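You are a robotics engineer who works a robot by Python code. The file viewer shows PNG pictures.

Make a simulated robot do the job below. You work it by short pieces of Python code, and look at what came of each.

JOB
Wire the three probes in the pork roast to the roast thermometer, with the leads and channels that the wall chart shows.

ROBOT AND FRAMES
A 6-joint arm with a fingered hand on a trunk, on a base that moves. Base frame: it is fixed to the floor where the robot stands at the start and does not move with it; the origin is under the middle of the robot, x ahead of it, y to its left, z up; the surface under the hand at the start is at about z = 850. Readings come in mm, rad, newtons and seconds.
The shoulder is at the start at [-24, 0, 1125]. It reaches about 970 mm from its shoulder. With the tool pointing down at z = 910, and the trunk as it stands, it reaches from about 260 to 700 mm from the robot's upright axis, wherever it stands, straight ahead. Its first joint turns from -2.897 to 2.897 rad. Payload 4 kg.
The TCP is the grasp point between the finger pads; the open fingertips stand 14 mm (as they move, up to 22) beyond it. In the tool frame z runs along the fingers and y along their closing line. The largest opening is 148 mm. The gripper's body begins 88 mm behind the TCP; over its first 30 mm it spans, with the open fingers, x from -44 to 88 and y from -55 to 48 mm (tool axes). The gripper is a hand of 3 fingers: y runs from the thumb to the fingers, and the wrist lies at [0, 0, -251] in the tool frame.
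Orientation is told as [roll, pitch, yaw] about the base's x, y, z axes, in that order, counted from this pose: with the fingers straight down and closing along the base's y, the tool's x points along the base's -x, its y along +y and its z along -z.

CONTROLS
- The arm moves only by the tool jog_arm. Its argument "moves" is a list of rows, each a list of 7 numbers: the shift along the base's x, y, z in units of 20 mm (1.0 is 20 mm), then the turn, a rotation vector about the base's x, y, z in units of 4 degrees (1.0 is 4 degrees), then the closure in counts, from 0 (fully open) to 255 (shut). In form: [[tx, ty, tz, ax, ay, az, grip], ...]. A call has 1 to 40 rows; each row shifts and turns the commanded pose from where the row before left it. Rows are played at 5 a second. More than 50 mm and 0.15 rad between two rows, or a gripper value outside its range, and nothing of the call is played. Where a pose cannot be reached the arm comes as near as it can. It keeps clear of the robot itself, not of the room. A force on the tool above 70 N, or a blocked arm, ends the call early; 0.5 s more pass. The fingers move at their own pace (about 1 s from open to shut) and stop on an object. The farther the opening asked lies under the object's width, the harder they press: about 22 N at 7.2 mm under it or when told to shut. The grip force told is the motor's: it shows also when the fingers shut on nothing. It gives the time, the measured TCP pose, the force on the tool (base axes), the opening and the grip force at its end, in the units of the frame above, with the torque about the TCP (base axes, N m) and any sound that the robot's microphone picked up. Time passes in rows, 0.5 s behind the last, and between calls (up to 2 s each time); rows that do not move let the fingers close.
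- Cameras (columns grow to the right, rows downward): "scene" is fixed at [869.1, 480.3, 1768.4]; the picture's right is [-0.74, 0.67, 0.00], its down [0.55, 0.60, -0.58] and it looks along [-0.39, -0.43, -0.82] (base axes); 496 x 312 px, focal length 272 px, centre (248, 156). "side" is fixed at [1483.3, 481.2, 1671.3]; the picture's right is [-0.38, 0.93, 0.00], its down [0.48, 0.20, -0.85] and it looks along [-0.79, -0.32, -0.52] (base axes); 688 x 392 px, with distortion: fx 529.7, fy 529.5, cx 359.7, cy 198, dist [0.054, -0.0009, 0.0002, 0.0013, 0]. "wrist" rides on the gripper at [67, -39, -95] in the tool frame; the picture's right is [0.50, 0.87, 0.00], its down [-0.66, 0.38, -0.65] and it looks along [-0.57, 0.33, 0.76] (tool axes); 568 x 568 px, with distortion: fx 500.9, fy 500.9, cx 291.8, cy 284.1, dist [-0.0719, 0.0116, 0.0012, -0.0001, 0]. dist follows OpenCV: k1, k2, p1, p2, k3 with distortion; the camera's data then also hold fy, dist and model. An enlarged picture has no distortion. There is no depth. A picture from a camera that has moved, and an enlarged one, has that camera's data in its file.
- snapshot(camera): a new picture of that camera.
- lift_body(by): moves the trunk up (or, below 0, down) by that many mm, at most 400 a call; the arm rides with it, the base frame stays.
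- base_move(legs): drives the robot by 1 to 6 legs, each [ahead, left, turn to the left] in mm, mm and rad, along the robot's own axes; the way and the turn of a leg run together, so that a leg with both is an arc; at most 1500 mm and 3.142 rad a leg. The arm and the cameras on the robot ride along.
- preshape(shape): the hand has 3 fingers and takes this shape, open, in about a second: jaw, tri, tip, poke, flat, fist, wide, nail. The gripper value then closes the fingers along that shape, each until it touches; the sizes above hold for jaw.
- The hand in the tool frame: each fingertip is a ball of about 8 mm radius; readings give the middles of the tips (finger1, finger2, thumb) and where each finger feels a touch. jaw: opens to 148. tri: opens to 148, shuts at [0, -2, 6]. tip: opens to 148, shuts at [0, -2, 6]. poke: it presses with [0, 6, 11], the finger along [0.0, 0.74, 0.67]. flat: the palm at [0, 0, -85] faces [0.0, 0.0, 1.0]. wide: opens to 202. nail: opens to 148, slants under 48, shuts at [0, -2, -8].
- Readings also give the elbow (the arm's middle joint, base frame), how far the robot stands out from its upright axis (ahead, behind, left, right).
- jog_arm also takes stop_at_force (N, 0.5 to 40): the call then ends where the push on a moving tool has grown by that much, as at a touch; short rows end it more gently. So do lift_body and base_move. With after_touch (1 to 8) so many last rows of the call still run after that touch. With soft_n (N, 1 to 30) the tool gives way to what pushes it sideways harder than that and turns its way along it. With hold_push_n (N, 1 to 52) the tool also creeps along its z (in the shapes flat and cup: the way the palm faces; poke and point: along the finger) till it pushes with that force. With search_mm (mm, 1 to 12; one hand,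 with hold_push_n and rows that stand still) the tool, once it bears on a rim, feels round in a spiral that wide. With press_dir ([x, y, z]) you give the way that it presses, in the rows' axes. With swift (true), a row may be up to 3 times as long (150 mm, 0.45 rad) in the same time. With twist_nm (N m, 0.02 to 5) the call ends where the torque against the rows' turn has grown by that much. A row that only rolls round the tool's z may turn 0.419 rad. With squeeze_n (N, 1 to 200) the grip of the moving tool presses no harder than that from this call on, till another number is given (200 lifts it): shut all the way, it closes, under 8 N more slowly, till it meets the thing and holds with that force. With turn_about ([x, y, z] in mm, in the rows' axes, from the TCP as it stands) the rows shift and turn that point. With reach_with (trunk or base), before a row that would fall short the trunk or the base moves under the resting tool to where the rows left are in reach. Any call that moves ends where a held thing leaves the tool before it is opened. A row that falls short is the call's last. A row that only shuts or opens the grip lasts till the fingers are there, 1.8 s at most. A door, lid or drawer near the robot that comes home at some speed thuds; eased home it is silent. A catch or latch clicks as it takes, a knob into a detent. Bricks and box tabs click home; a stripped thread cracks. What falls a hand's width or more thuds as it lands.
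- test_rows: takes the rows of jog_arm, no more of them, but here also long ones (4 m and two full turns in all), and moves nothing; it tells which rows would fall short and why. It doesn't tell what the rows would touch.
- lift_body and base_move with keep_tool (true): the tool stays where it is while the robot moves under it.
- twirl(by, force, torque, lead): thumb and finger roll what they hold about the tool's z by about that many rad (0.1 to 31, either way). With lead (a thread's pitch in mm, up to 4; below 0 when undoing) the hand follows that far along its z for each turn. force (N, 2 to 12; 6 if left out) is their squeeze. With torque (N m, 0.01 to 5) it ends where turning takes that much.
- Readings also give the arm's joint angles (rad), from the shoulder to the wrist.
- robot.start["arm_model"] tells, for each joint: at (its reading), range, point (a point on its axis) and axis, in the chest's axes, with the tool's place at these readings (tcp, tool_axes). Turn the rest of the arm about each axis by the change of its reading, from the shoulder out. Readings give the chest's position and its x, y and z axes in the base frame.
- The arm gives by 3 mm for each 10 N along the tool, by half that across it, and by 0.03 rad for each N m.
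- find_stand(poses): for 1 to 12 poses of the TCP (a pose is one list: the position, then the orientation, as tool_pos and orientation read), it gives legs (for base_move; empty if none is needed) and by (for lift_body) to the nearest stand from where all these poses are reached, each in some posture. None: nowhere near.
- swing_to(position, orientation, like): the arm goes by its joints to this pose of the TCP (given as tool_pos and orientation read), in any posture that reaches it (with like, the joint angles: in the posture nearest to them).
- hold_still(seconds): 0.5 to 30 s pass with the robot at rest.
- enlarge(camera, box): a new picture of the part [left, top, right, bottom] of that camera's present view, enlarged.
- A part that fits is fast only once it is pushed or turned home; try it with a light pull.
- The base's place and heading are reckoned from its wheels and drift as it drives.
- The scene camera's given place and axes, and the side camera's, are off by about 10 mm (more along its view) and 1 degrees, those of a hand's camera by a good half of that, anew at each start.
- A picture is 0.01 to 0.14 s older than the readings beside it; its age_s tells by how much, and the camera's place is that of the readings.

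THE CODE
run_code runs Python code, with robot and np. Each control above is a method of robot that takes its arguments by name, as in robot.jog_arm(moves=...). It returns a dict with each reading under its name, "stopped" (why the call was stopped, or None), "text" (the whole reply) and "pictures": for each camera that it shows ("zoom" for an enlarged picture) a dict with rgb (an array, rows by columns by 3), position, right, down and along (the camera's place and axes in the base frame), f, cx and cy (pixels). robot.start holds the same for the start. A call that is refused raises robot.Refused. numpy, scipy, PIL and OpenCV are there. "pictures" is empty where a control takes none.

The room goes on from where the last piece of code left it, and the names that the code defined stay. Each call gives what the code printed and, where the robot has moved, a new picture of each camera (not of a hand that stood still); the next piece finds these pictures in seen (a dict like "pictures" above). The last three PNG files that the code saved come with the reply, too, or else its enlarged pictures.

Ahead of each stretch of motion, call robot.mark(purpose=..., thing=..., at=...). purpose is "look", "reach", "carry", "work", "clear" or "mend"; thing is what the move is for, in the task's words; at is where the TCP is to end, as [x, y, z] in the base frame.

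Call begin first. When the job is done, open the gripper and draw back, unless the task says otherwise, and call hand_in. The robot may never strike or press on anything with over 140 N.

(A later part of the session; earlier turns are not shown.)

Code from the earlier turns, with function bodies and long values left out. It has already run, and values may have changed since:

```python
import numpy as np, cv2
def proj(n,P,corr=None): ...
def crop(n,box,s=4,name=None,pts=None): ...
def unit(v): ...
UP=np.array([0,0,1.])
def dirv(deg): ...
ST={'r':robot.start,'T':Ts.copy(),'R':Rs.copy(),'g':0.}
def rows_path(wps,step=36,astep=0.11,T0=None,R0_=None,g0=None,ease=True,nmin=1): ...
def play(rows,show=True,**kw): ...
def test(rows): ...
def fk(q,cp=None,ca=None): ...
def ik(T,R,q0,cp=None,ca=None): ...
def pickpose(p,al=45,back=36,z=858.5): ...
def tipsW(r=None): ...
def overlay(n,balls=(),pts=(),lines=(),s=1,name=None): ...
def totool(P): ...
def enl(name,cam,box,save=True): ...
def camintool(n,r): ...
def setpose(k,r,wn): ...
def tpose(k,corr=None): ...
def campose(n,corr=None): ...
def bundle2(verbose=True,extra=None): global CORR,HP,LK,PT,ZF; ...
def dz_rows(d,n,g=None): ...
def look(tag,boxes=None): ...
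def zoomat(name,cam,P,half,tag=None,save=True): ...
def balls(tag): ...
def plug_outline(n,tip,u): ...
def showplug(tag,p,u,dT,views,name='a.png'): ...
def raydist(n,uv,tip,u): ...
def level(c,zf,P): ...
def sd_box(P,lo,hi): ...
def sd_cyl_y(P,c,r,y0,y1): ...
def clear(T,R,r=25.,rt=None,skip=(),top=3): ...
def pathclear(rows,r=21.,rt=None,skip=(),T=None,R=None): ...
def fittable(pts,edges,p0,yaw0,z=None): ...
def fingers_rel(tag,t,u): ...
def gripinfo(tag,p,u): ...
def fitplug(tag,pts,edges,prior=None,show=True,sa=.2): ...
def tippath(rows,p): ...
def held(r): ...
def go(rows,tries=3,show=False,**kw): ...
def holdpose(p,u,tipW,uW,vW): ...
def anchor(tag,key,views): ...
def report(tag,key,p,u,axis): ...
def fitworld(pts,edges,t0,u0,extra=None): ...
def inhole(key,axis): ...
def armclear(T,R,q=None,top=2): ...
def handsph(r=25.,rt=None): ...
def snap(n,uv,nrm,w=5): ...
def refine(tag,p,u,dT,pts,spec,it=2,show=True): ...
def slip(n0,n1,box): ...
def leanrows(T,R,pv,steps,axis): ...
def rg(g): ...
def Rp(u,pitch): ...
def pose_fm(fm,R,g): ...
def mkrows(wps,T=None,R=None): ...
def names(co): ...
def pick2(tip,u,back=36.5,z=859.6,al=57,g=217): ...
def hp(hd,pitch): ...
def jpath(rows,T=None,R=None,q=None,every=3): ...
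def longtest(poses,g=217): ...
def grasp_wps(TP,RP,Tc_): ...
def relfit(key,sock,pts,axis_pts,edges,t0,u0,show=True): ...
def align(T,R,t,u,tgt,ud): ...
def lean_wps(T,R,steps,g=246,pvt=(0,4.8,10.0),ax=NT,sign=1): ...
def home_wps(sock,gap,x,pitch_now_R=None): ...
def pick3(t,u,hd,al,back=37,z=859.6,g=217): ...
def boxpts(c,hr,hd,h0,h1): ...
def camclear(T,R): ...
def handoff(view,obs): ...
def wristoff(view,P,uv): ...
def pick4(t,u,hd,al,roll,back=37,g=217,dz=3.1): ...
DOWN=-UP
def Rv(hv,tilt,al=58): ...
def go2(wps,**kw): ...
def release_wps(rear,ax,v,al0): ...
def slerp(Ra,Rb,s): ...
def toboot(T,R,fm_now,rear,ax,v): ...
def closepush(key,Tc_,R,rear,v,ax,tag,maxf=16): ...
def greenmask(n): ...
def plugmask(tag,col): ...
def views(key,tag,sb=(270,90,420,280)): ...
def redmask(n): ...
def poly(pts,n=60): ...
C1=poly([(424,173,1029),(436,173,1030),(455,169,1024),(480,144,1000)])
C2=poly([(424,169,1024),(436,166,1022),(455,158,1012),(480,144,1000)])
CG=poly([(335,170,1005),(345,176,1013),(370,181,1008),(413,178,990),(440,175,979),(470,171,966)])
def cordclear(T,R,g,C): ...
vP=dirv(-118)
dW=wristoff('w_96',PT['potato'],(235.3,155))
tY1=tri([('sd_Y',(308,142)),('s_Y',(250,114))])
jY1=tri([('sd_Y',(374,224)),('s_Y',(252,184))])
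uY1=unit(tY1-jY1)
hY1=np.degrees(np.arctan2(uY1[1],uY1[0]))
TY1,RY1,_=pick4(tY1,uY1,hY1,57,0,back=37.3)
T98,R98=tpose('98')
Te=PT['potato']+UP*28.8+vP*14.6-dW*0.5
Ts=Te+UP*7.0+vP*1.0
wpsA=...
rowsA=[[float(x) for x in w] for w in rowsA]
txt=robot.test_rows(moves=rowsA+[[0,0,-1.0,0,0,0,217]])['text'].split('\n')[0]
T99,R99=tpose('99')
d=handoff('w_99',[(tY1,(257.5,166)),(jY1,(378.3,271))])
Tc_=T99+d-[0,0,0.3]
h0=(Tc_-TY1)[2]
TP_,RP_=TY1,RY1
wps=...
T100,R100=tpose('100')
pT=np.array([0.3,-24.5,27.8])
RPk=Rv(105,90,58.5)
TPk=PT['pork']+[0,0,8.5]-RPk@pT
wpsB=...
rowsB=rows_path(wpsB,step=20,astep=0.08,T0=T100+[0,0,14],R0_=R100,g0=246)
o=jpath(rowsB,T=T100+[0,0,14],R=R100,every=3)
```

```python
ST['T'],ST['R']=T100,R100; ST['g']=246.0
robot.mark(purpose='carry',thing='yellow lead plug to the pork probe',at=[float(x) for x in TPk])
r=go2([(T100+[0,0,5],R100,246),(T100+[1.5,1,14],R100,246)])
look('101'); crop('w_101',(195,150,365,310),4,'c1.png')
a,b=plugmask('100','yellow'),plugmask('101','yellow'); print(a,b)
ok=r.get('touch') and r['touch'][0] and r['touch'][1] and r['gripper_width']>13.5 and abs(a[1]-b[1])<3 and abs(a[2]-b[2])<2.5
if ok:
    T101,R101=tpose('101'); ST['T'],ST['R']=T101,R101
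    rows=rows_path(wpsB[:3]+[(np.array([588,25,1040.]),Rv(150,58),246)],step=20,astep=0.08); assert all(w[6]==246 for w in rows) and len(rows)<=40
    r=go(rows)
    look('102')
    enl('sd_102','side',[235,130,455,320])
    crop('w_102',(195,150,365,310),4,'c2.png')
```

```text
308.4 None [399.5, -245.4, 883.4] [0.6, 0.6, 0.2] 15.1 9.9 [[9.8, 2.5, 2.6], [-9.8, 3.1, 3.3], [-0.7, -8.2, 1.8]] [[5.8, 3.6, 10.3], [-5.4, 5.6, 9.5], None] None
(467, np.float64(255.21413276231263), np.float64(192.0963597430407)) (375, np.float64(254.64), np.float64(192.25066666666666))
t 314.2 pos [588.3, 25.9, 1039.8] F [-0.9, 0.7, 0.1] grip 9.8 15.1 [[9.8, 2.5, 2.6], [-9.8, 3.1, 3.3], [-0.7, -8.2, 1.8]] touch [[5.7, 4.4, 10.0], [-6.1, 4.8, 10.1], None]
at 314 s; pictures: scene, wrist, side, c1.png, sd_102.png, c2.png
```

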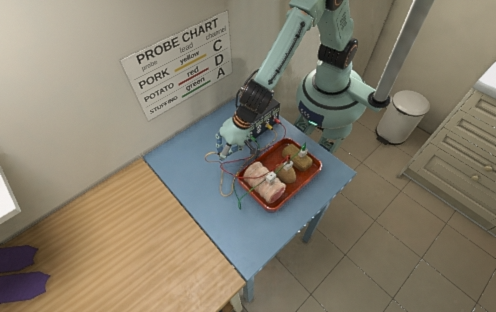

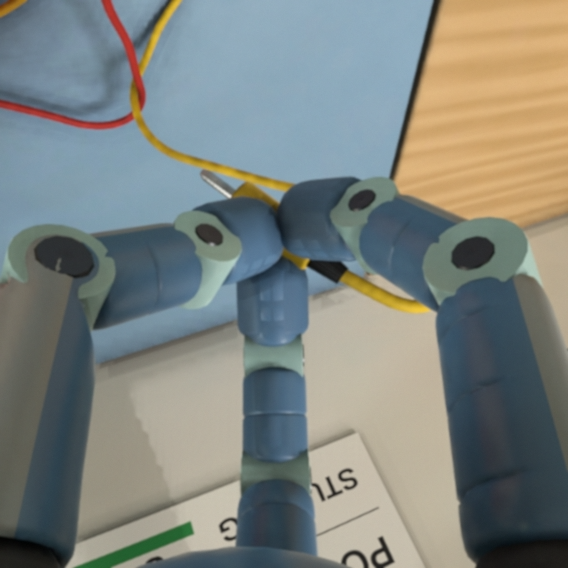

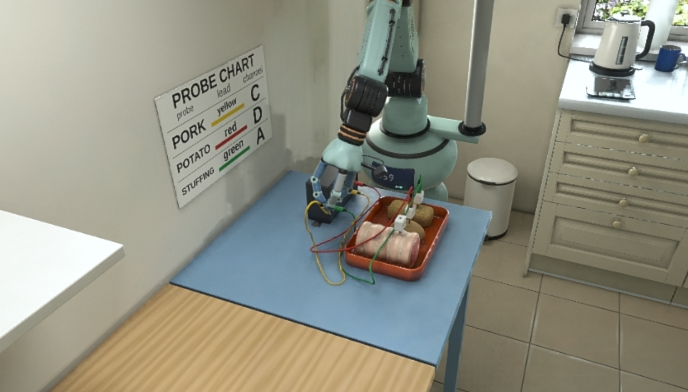

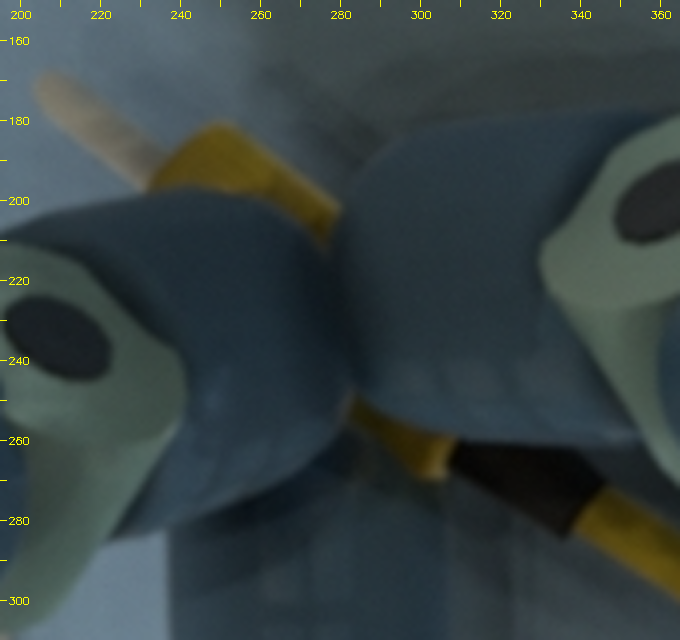

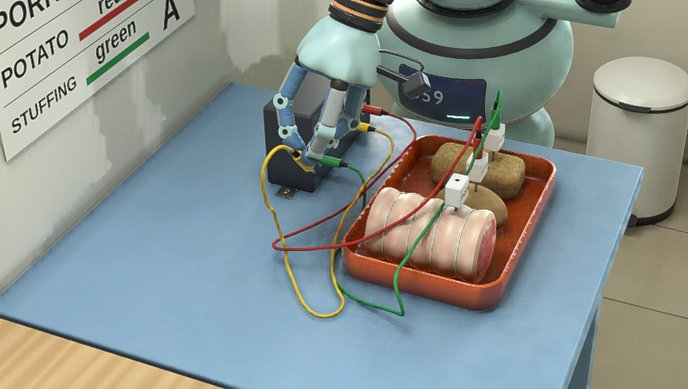

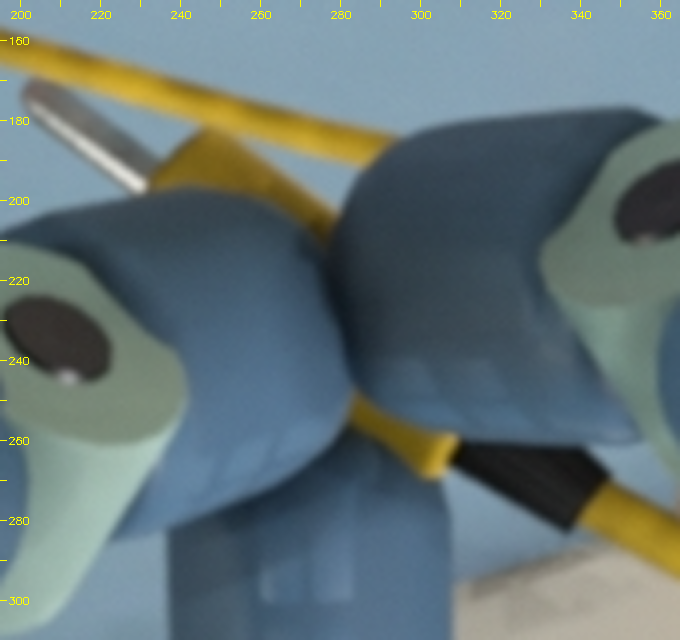

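```python
T102,R102=tpose('102'); ST['T'],ST['R']=T102,R102
pT=np.array([-1.5,-25.8,28.0]); uT=unit(np.array([-0.04,-0.87,0.49]))
RPk=Rv(105,90,60); _,RPk=align(np.zeros(3),RPk,np.zeros(3),RPk@uT,np.zeros(3),DOWN); TPk=PT['pork']+[0,0,9]-RPk@pT
wps=[(np.array([570,120,1058.]),Rv(122,76),246),(np.array([525,175,1056.]),Rv(108,87),246),(TPk+[3,0,11],RPk,246),(TPk,RPk,246)]
rows=rows_path(wps,step=15,astep=0.065); assert all(w[6]==246 for w in rows)
print(len(rows)); o=jpath(rows,every=4)
txt=robot.test_rows(moves=rows)['text'].split('\n')[0]; print(txt)
assert txt.startswith('every') and min(clear(a[0],a[1],r=12,rt=7.5,top=1)[0][0] for a in o)>12
robot.mark(purpose='carry',thing='yellow lead plug to the pork probe',at=[float(x) for x in TPk])
r=go(rows)
look('103'); print(tpose('103')[0],TPk,r['joint angles'])
views('pork','103')
```

```text
19
0 [ 589.   29. 1041.] [-0.18  0.39  1.66 -0.54  0.67  1.09] 0.0 [(97.0, 'pork', 'tdist'), (113.1, 'probe_pork', 'tmid')] ([(174.3, 'probe_pork')], np.float64(0.0))
4 [ 585.   65. 1052.] [-0.32  0.42  1.63 -0.8   0.83  1.56] 0.0 [(81.1, 'probe_pork', 'tmid'), (101.8, 'pork', 'tdist')] ([(155.2, 'probe_pork')], np.float64(0.0))
8 [ 574.  106. 1058.] [-0.47  0.51  1.54 -0.92  1.07  1.91] 0.0 [(60.1, 'probe_pork', 'tmid'), (102.6, 'pork', 'tdist')] ([(144.6, 'probe_pork')], np.float64(0.0))
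12 [ 549.  152. 1057.] [-0.6   0.64  1.4  -0.96  1.36  2.14] 0.0 [(49.3, 'probe_pork', 'tdist'), (93.2, 'pork', 'tmid')] ([(143.7, 'probe_pork')], np.float64(0.0))
16 [ 508.  185. 1044.] [-0.71  0.76  1.33 -0.98  1.6   2.37] 0.0 [(31.9, 'probe_pork', 'tdist'), (72.0, 'pork', 'tmid')] ([(144.6, 'probe_pork')], np.float64(0.0))
18 [ 504.  186. 1031.] [-0.71  0.78  1.34 -0.99  1.6   2.41] 0.0 [(18.5, 'probe_pork', 'tdist'), (58.6, 'pork', 'tmid')] ([(135.4, 'probe_pork')], np.float64(0.0))
every row is in reach
t 318.4 pos [504.0, 185.6, 1029.0] F [-0.7, 1.2, -0.2] grip 10.5 15.1 [[9.8, 2.5, 2.6], [-9.8, 3.1, 3.3], [-0.7, -8.2, 1.8]] touch [[5.6, 3.5, 9.8], [-6.1, 5.1, 9.2], None] 
[ 504.37465883  184.84587513 1029.30164893] [ 503.67851637  185.50110254 1030.5666776 ] [-0.71, 0.785, 0.0, 1.335, -0.986, 1.599, 2.403]
[array([181.9, 153.3]), array([337.9, 261. ]), array([244.9, 179.4])]
at 318 s; pictures: scene, wrist, side, c1.png, c2.png, c3.png
```

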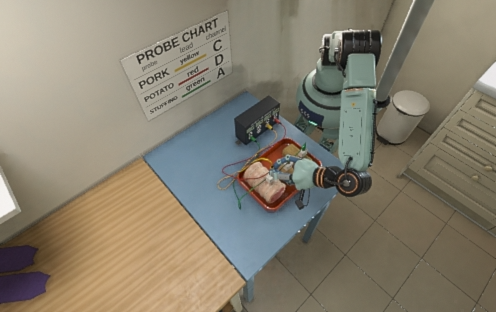

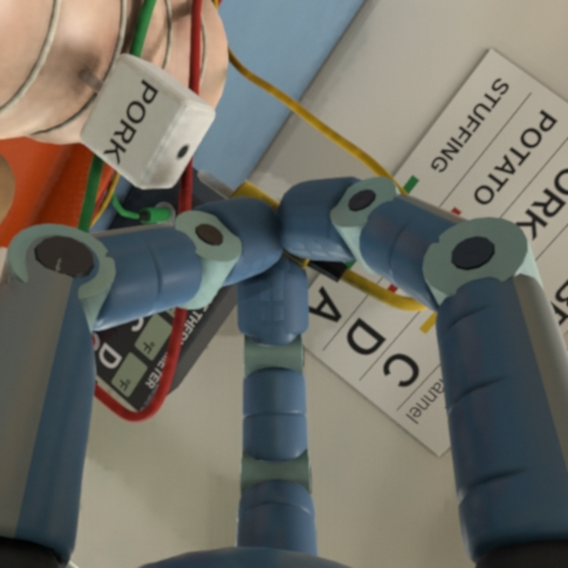

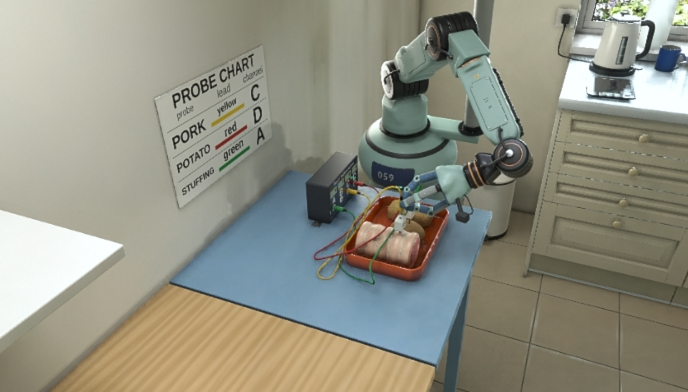

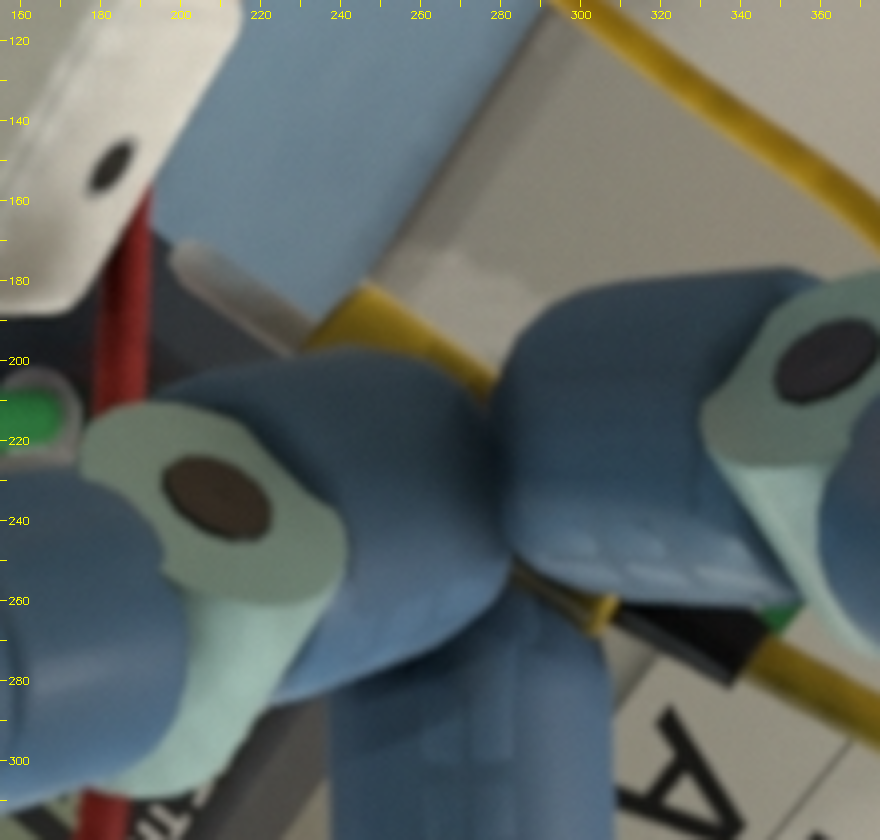

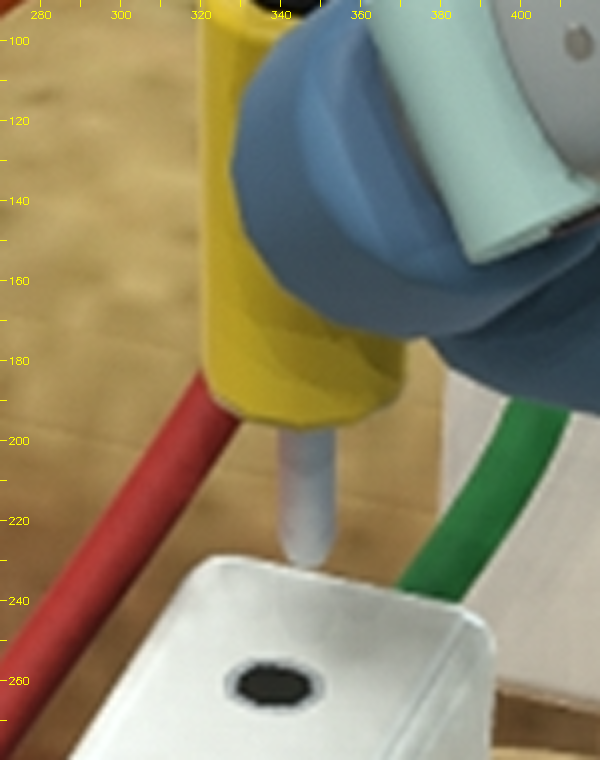

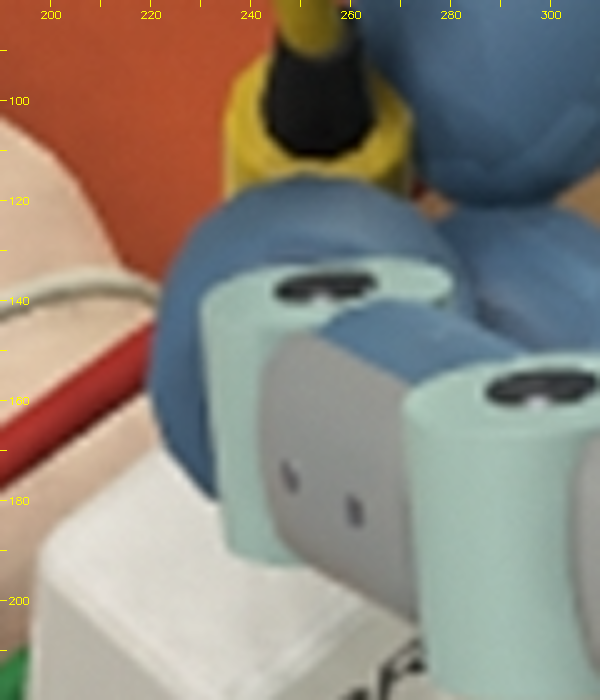

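```python
tK,uK=relfit('pork',{'w_103':(182.5,151.7),'sd_103':(338.3,261.2),'s_103':tuple(proj('s_103',PT['pork'])+[0.6,0.5])},
 [('w_103',(198,172.5),0,0.8),('sd_103',(346.3,231.3),0,1),('w_103',(341.5,274.5),52,0.7),('s_103',(253.6,103.5),42,0.5)],
 [('w_103',(228,193),1),('sd_103',(346.5,200),1)],
 [('sd_103',(320.2,100),6),('sd_103',(320.5,178),6),('sd_103',(371.3,180),6),('s_103',(235,110),6),('s_103',(272.3,109),6),
  ('w_103',(251,182.5),5.8),('w_103',(276,202),5.8),('w_103',(286,256),5.5),('w_103',(301,267),5.5)],PT['pork']+[0,0,8],DOWN)
T103,R103=tpose('103'); print(R103.T@(tK-T103),R103.T@uK)
```

```text
off {'w_103': array([ 0.6, -1.6]), 'sd_103': array([0.4, 0.2]), 's_103': array([0.6, 0.5])} 
tip-sock [-1.5   1.13  7.93] u [-0.051  0.018 -0.999] yaw 160.8 pitch -86.9 res [ 0.19 -0.01 -0.11  0.05 -0.05 -0.04  0.29 -0.09  0.19  0.1   0.01 -0.05
 -0.1  -0.09  0.15  0.08 -0.06 -0.03  0.29  0.38 -0.11 -0.27 -0.2 ]
[ -3.05054477 -26.64153514  25.9455748 ] [-0.08198529 -0.88168724  0.46465689]
at 318 s; pictures: none, as the robot has not moved
```

```python
ST['T'],ST['R']=T103,R103
wps=[]
for i,d in enumerate([5.2,2.8,0.8,-1.0,-2.5,-3.8]):
    T_,R_=align(T103,R103,tK,uK,PT['pork']+[0,0,d],DOWN); wps.append((T_,R_,246))
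robot.mark(purpose='work',thing='yellow lead plug into the pork probe',at=[float(x) for x in wps[-1][0]])
r=go2(wps,stop_at_force=2.4)
look('104'); print(tpose('104')[0],wps[-1][0])
views('pork','104')
```

```text
320.0 None [503.4, 185.7, 1018.1] [0.3, 1.0, 0.6] 15.1 10.4 [[9.8, 2.5, 2.6], [-9.8, 3.1, 3.3], [-0.7, -8.2, 1.8]] [[6.1, 4.0, 10.4], [-5.8, 4.5, 11.0], None] None
[ 503.90385771  184.40862977 1018.18467297] [ 504.04031164  184.35188343 1017.31080374]
[array([205.3, 178.2]), array([337.9, 261. ]), array([244.9, 179.4])]
at 320 s; pictures: scene, wrist, side, c1.png, c2.png, c3.png
```

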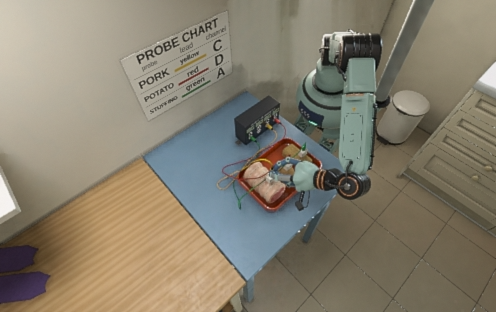

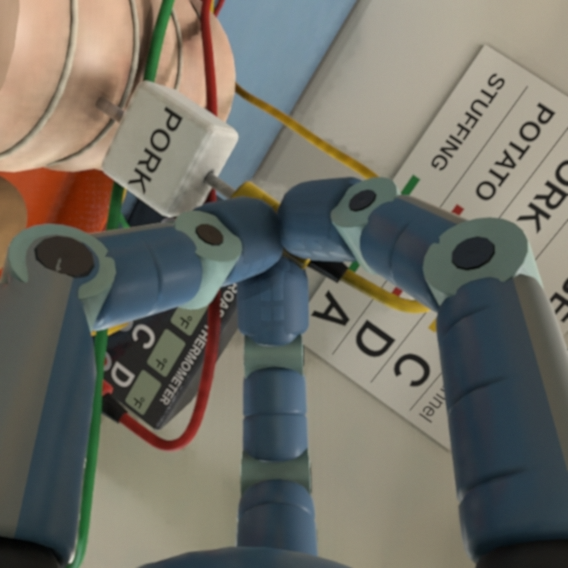

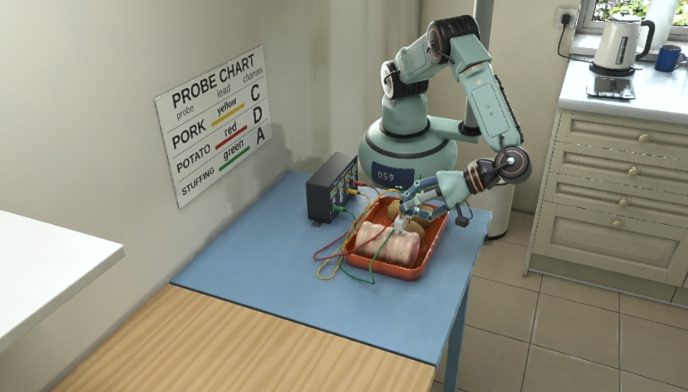

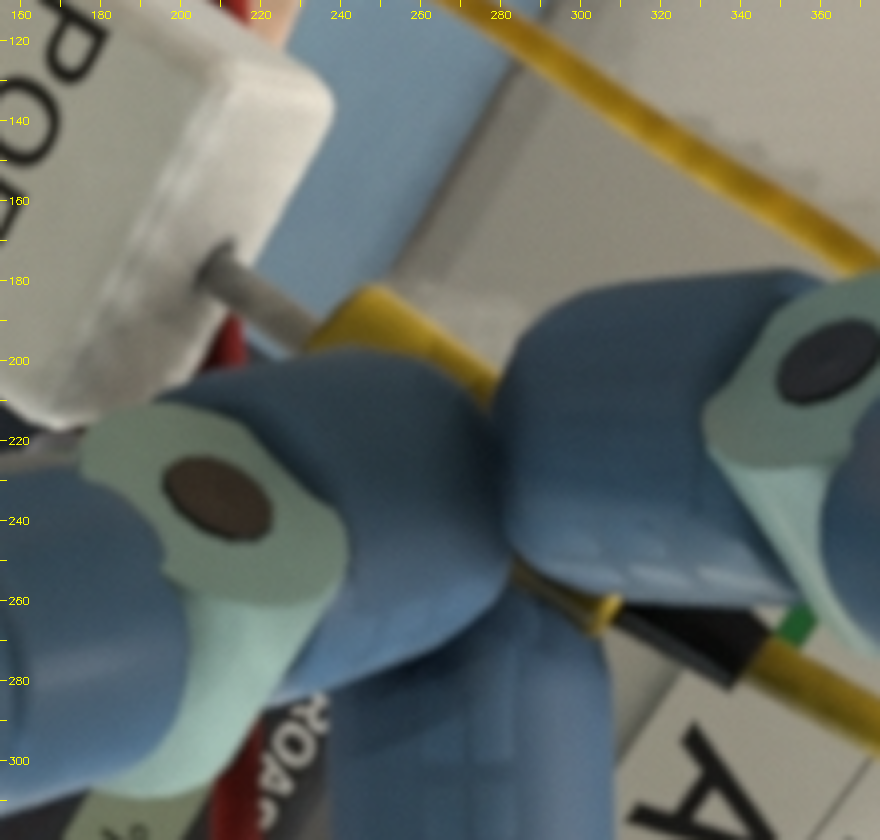

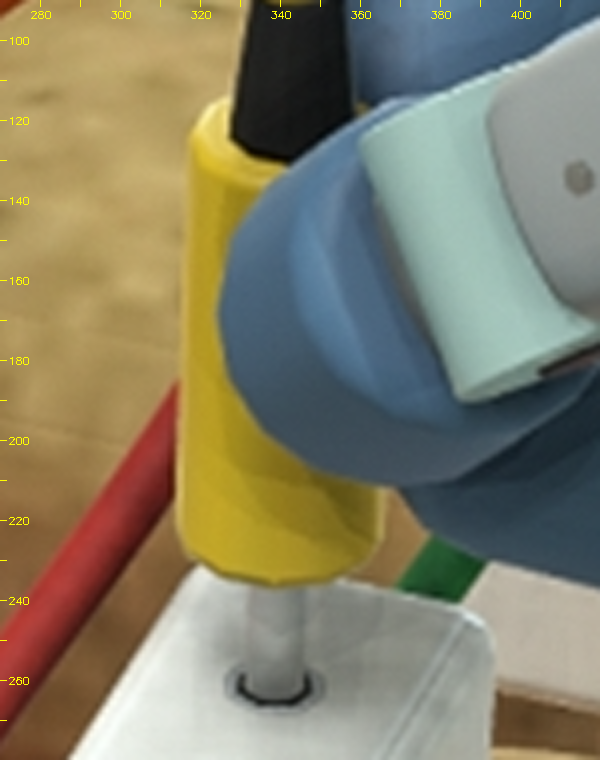

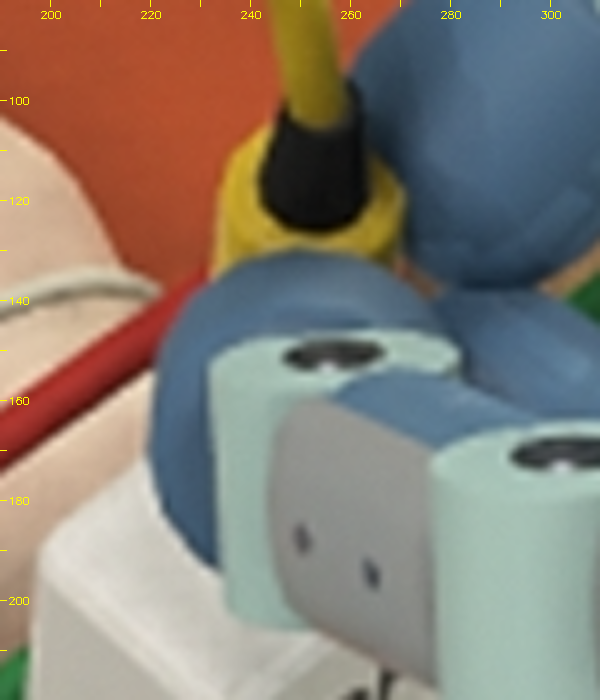

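```python
SOFF=tuple(proj('s_103',PT['pork'])+[0.6,0.5])
tK,uK=relfit('pork',{'w_104':(208.5,176.5),'sd_104':(338.3,261.2),'s_104':SOFF},
 [('w_104',(341.8,274.7),52,0.7),('s_104',(252.5,119),42,0.6),('sd_104',(343,123),42,0.4)],
 [('w_104',(228,192),1),('w_104',(211,179),1),('sd_104',(338.7,240),1),('sd_104',(338.3,260),1)],
 [('sd_104',(317.2,130),6),('sd_104',(313.7,215),6),('sd_104',(365.8,216),6),('s_104',(233,130),6),('s_104',(271,122),6),
  ('w_104',(252,183),5.8),('w_104',(276,202),5.8),('w_104',(286,256),5.5),('w_104',(301,267),5.5)],PT['pork']+[0,0,-3],DOWN)
off=(tK-uK*36-PT['pork']); print('pinch offset',off)
T104,R104=tpose('104'); ST['T'],ST['R']=T104,R104
c=np.array([-off[0],-off[1],0]); adv=8.4+(tK-PT['pork'])[2]
w=lean_wps(T104,R104,[(1.2,adv*0.3),(2.4,adv*0.65),(3.5,adv)],ax=DOWN)
wps=[(a+c*k,b,g) for (a,b,g),k in zip(w,(0.7,1,1))]
robot.mark(purpose='work',thing='yellow lead plug into the pork probe',at=[float(x) for x in wps[-1][0]])
r=go2(wps,tries=2)
look('105'); T105,R105=tpose('105'); print(T105,wps[-1][0])
views('pork','105')
```

```text
off {'w_104': array([ 3.2, -1.7]), 'sd_104': array([0.4, 0.2]), 's_104': array([0.6, 0.5])} 
tip-sock [-0.19 -0.12 -3.65] u [ 0.015  0.008 -1.   ] yaw 28.4 pitch -89.0 res [ 0.2  -0.06  0.03 -0.06 -0.05  0.05  0.07  0.06 -0.13 -0.16  0.03  0.03
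 -0.06  0.1   0.21  0.18  0.07  0.21  0.2  -0.24 -0.2  -0.18]
pinch offset [-0.7237716  -0.40960506 32.34125425]
321.1 stopped in row 3: the held thing left the tool; the commanded pose is now the measured one [503.1, 186.8, 1015.5] [-0.3, -0.6, -1.6] 15.1 9.7 [[9.8, 2.5, 2.6], [-9.8, 3.1, 3.3], [-0.7, -8.2, 1.8]] [[6.1, 4.3, 10.1], [-6.4, 4.3, 10.1], None] None
321.7 None [503.0, 186.5, 1015.4] [1.0, -1.1, 2.6] 15.2 9.7 [[9.8, 2.5, 2.6], [-9.8, 3.8, 2.7], [-0.7, -8.2, 1.8]] [[6.7, 3.2, 10.1], [-5.8, 5.9, 9.3], None] None
[ 503.96951788  185.90835931 1015.22743483] [ 504.64073826  184.7766942  1014.11375995]
[array([220.1, 183.7]), array([337.9, 261. ]), array([244.9, 179.4])]
at 322 s; pictures: scene, wrist, side, c1.png, c2.png, c3.png
```

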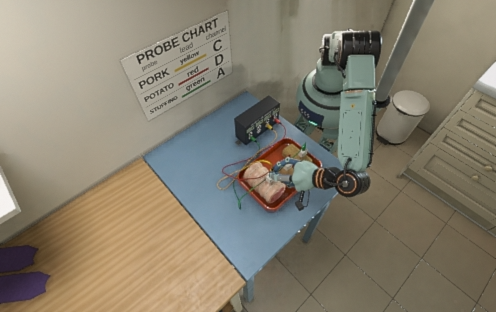

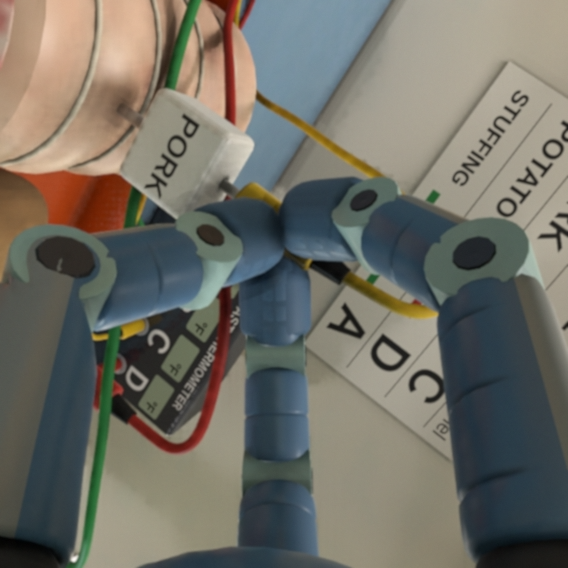

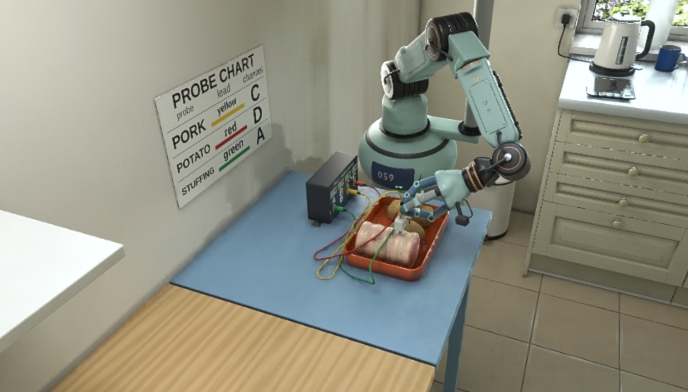

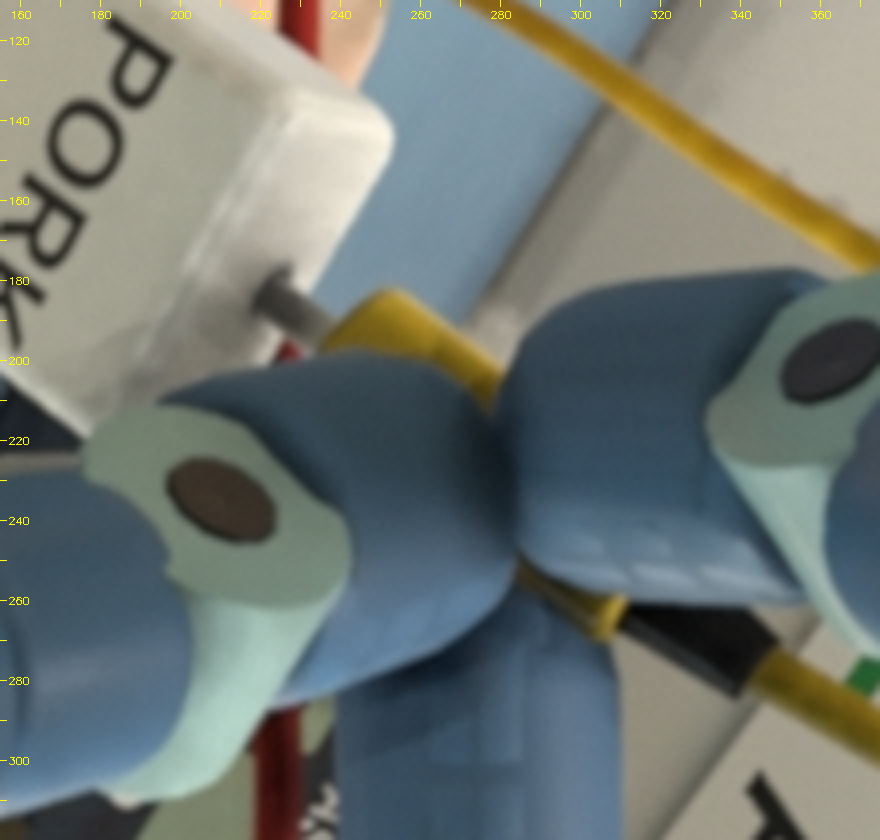

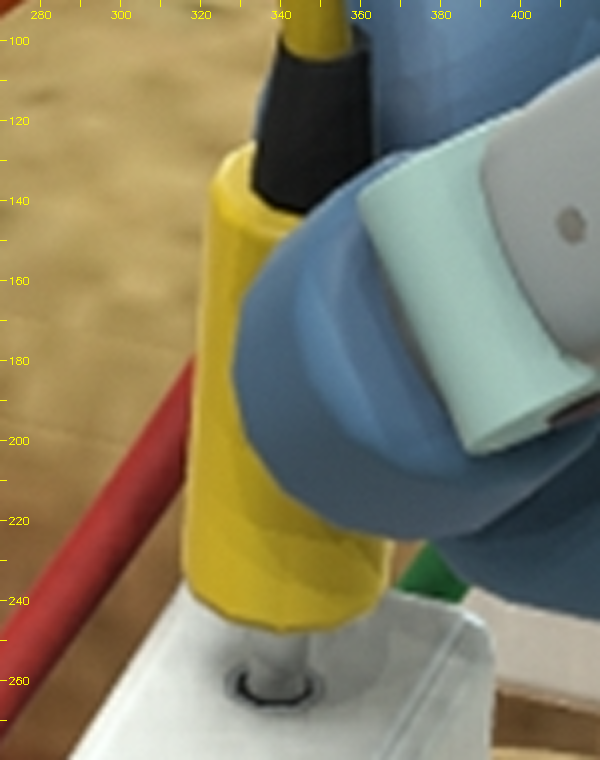

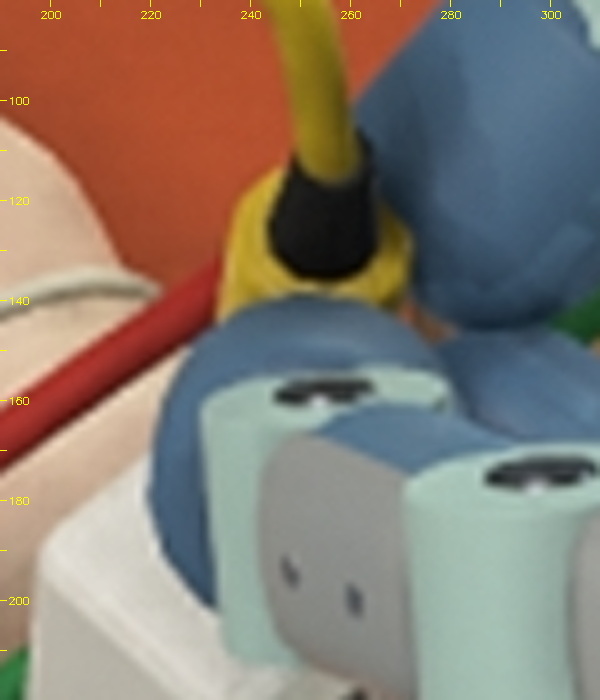

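```python
vK=dirv(105)
T105,R105=tpose('105')
dW=wristoff('w_105',PT['pork'],(223,183.5)); print('dW',dW.round(2),T105.round(1))
rear=PT['pork']+np.array([0,0.8,35]); fm0=rear+vK*7.6+np.array([0,0,-4.5])
Tn=T105+dW
print('fm now',(Tn+R105@np.array([0,rg(246)/2,6])).round(1),fm0.round(1))
wps=toboot(Tn,R105,fm0,rear,DOWN,vK)
rows=mkrows(wps,Tn,R105)
for w,rw in zip(wps,rows):
    print(w[0].round(1),w[2],np.round(rw,2),'turn',round(np.radians(np.linalg.norm(rw[3:6])*4),3),[cordclear(w[0],w[1],w[2],C) for C in (C1,C2,CG)])
print(robot.test_rows(moves=rows)['text'][:400])
print(ST['r']['fingertips'],ST['r']['tool_pos'])
```

```text
dW [-0.49  0.38 -0.61] [ 504.   185.9 1015.2]
fm now [ 505.4  178.7 1016. ] [ 504.7  182.3 1015.8]
[ 502.6  191.1 1014.2] 230 [-4.0e-02  2.4e-01 -2.0e-02  7.2e-01  3.7e-01  4.0e-02  2.3e+02] turn 0.057 [(14.0, 'f2dist'), (25.8, 'f2dist'), (42.1, 'tdist')]
[ 502.6  190.7 1020.1] 223 [ 0.00e+00 -2.00e-02  2.90e-01  1.45e+00  7.40e-01  8.00e-02  2.23e+02] turn 0.114 [(14.8, 'f2dist'), (27.0, 'f2dist'), (45.8, 'tdist')]
[ 503.   188.8 1026.6] 223 [ 2.00e-02 -1.00e-01  3.30e-01  1.59e+00  8.20e-01  8.00e-02  2.23e+02] turn 0.125 [(18.7, 'f2dist'), (29.9, 'f2dist'), (50.8, 'tdist')]
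[ 503.5  186.8 1030.8] 223 [ 2.00e-02 -1.00e-01  2.10e-01  1.06e+00  5.40e-01  6.00e-02  2.23e+02] turn 0.083 [(21.7, 'f2dist'), (31.6, 'f2dist'), (54.2, 'tdist')]
every row is in reach
fingertips at the last pose, as now bent (base frame): [[514.0, 186.0, 1030.0], [495.0, 179.0, 1031.0], [502.0, 192.0, 1024.0]]
[[9.8, 2.5, 2.6], [-9.8, 3.8, 2.7], [-0.7, -8.2, 1.8]] [503.0, 186.5, 1015.4]
at 324 s; pictures: scene, wrist, side
```

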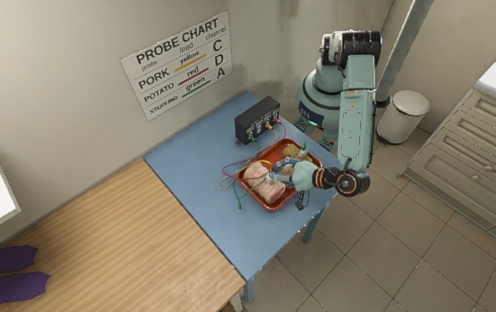

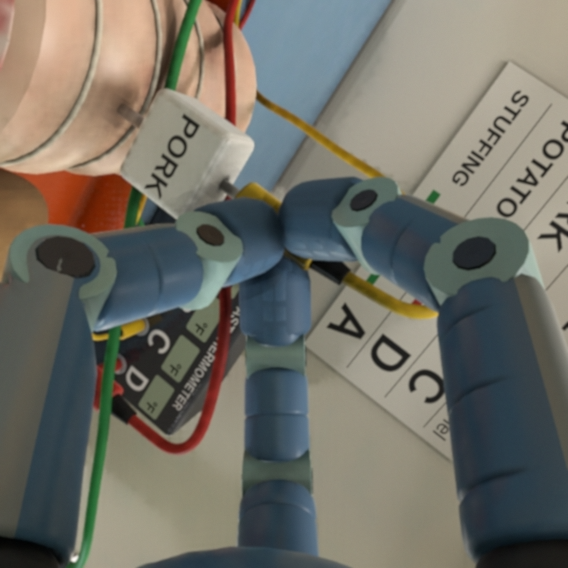

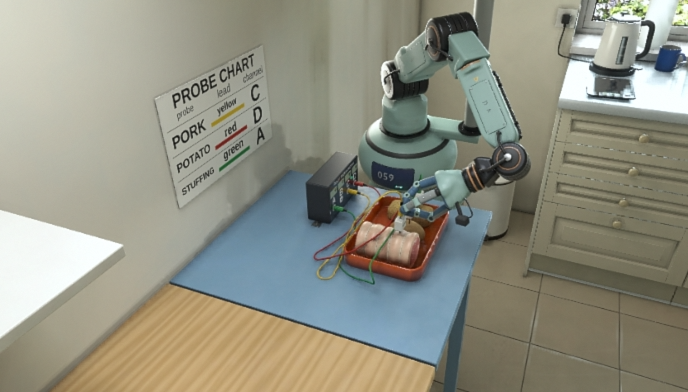

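```python
ST['T'],ST['R']=Tn,R105
robot.mark(purpose='reach',thing='yellow lead plug in the pork probe',at=[float(x) for x in wps[-1][0].round(1)])
r=go2(wps)
look('106'); views('pork','106')
```

```text
325.5 None [504.3, 187.5, 1031.1] [0.1, -0.5, 0.6] 18.4 0.1 [[15.3, 7.7, 6.2], [-14.9, 8.1, 7.0], [0.0, -17.1, 5.3]] None None
[array([232.7, 150.3]), array([337.9, 261. ]), array([244.9, 179.4])]
at 325 s; pictures: scene, wrist, side, c1.png, c2.png, c3.png
```

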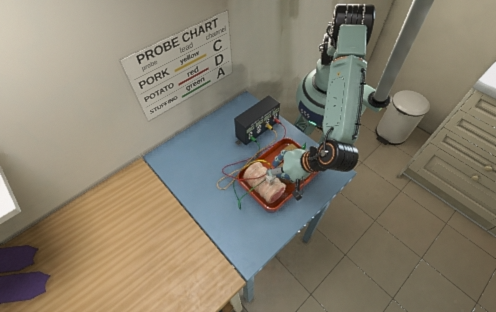

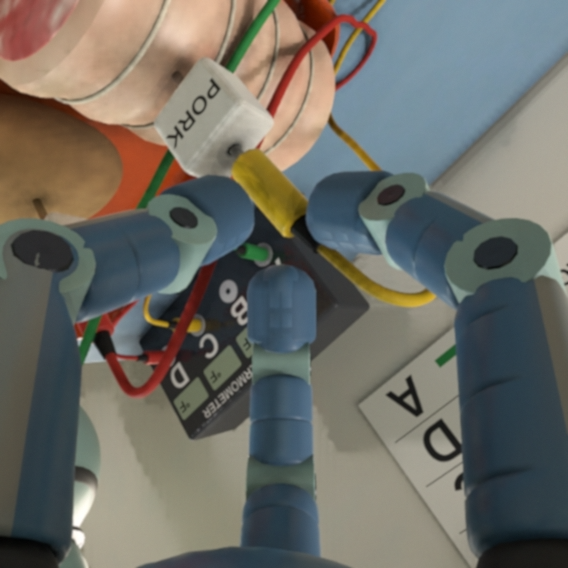

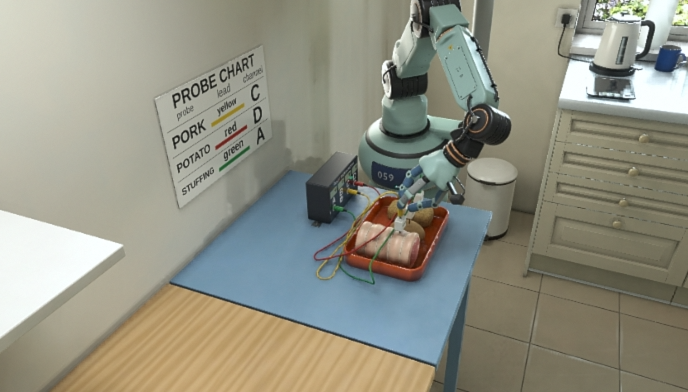

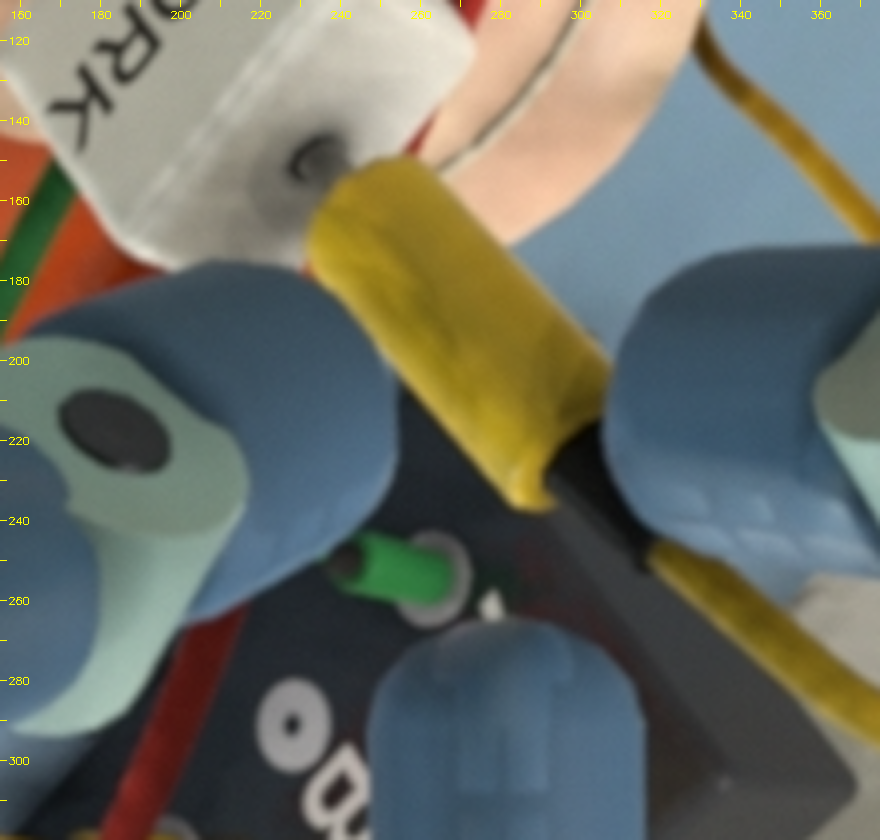

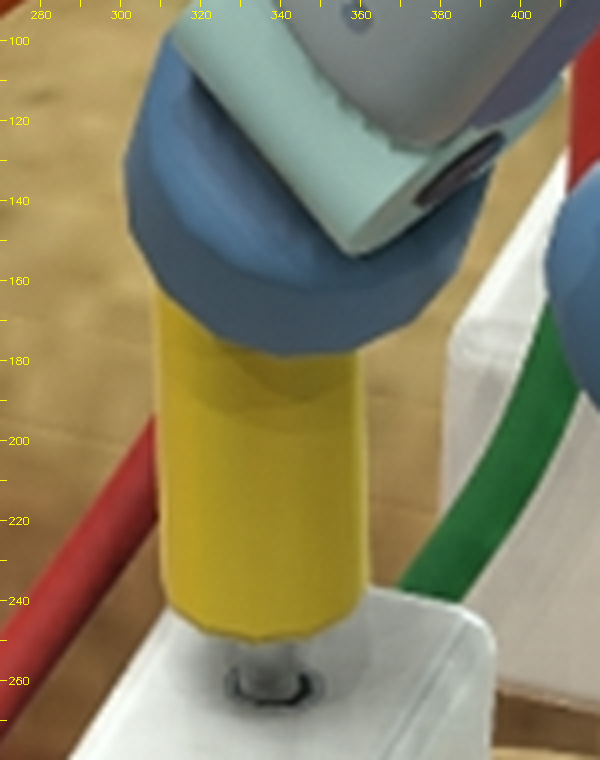

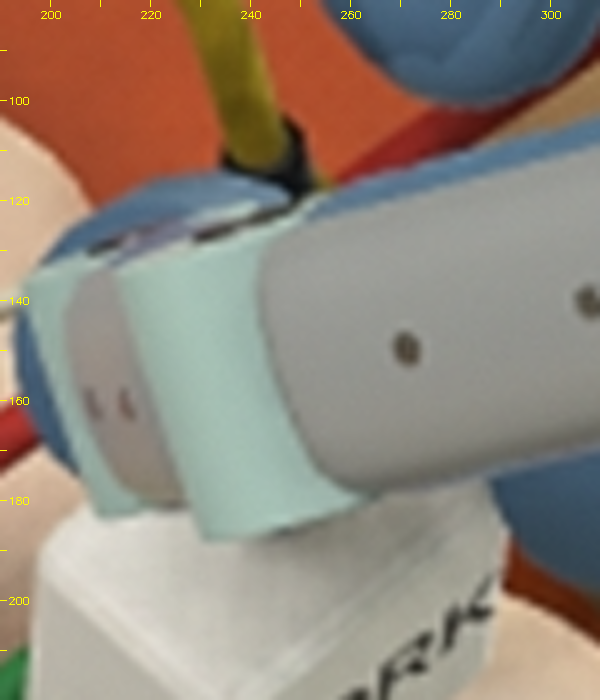

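```python
print(SOFF)
sock={'w_106':(234,150),'sd_106':(337.5,261.3),'s_106':tuple(proj('s_106',PT['pork'])+SOFF)}
t,u=relfit('pork',sock,[('w_106',(298,221),42,0.7),('sd_106',(336,236),14,0.7),('w_106',(320,248),52,0.3),('s_106',(243,111),52,0.3)],
  [('w_106',(264,183),1),('w_106',(291,214),1),('sd_106',(335.2,200),1),('sd_106',(336,230),1),('w_106',(234,150),1),('sd_106',(337.5,261.3),1)],[],PT['pork']+[0,0,-7],DOWN)
rear=t-u*42
T106,R106=tpose('106'); dW=wristoff('w_106',PT['pork'],(234,150)); Tc_=T106+dW
lat=np.cross(vK,UP)
print('rear',(rear-PT['pork']).round(2),'dW',dW.round(2),'a,h,lat',((Tc_-rear)@UP).round(2),((Tc_-rear)@vK).round(2),((Tc_-rear)@lat).round(2))
```

```text
(np.float64(245.52425505558358), np.float64(179.85319916761057))
off {'w_106': array([ 1.3, -0.3]), 'sd_106': array([-0.4,  0.3]), 's_106': array([245.5, 179.9])} 
tip-sock [0.19 4.33 4.99] u [ 0.144  0.907 -0.396] yaw 81.0 pitch -23.3 res [ 1.23 -1.93  2.69 -0.45 -5.14  2.95  1.06 -0.21 -0.28 -6.96 19.63 -7.68
  0.14 -1.51 -6.42 -0.78  1.43  5.01]
rear [ -5.84 -33.76  21.62] dW [-0.35  0.23 -0.14] a,h,lat 24.26 44.09 14.5
at 325 s; pictures: none, as the robot has not moved
```

```python
sock={'w_106':(234,150),'sd_106':(337.5,261.3),'s_106':tuple(SOFF)}
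t,u=relfit('pork',sock,[('w_106',(298,221),42,0.7),('sd_106',(336,236),14,0.7),('w_106',(320,248),52,0.3),('s_106',(243,111),52,0.3)],
  [('w_106',(264,183),1),('w_106',(291,214),1),('sd_106',(335.2,200),1),('sd_106',(336,230),1),('w_106',(234,150),1),('sd_106',(337.5,261.3),1)],[],PT['pork']+[0,0,-7],DOWN)
rear=t-u*42
print('rear',(rear-PT['pork']).round(2),'dW',dW.round(2),'a,h,lat',((Tc_-rear)@UP).round(2),((Tc_-rear)@vK).round(2),((Tc_-rear)@lat).round(2))
```

```text
off {'w_106': array([ 1.3, -0.3]), 'sd_106': array([-0.4,  0.3]), 's_106': array([0.6, 0.5])} 
tip-sock [-0.47  0.1  -6.91] u [-0.057  0.039 -0.998] yaw 145.7 pitch -86.1 res [-0.07 -0.12  0.24  0.08  0.1  -0.16  0.12  0.06 -0.2  -0.04  0.03  0.01
  0.1  -0.08  0.06  0.04  0.03 -0.13]
rear [ 1.91 -1.52 34.99] dW [-0.35  0.23 -0.14] a,h,lat 10.89 14.97 -1.34
at 325 s; pictures: none, as the robot has not moved
```

```python
robot.mark(purpose='work',thing='yellow lead plug into the pork probe',at=[float(x) for x in (PT['pork']+UP*28.8+vK*14.6).round(1)])
r=closepush('pork',Tc_,R106,rear,vK,DOWN,'107')
look('108'); views('pork','108',(270,110,420,300))
```

```text
327.1 None [505.1, 185.4, 1029.1] [0.0, -1.5, 1.5] 0.0 8.1 [[7.9, 4.5, 5.7], [-6.9, 4.2, 5.7], [-0.2, -7.7, 5.4]] [[3.9, 4.7, 10.8], None, None] None
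sep 14.8
329.6 stopped in row 8: the force on the tool changed by as much as was asked; the commanded pose now lies on the row's line, as far along as the tool got [503.7, 188.2, 1020.9] [1.2, -0.9, 3.6] [[7.2, 4.2, 5.9], [-6.9, 4.2, 5.7], [-0.1, -5.2, 3.3]] [[3.2, 5.1, 10.3], [-4.2, 3.6, 10.9], None] HEARD snap
[array([251.8, 170.4]), array([337.9, 261. ]), array([244.9, 179.4])]
at 330 s; pictures: scene, wrist, side, c1.png, c2.png, c3.png
```

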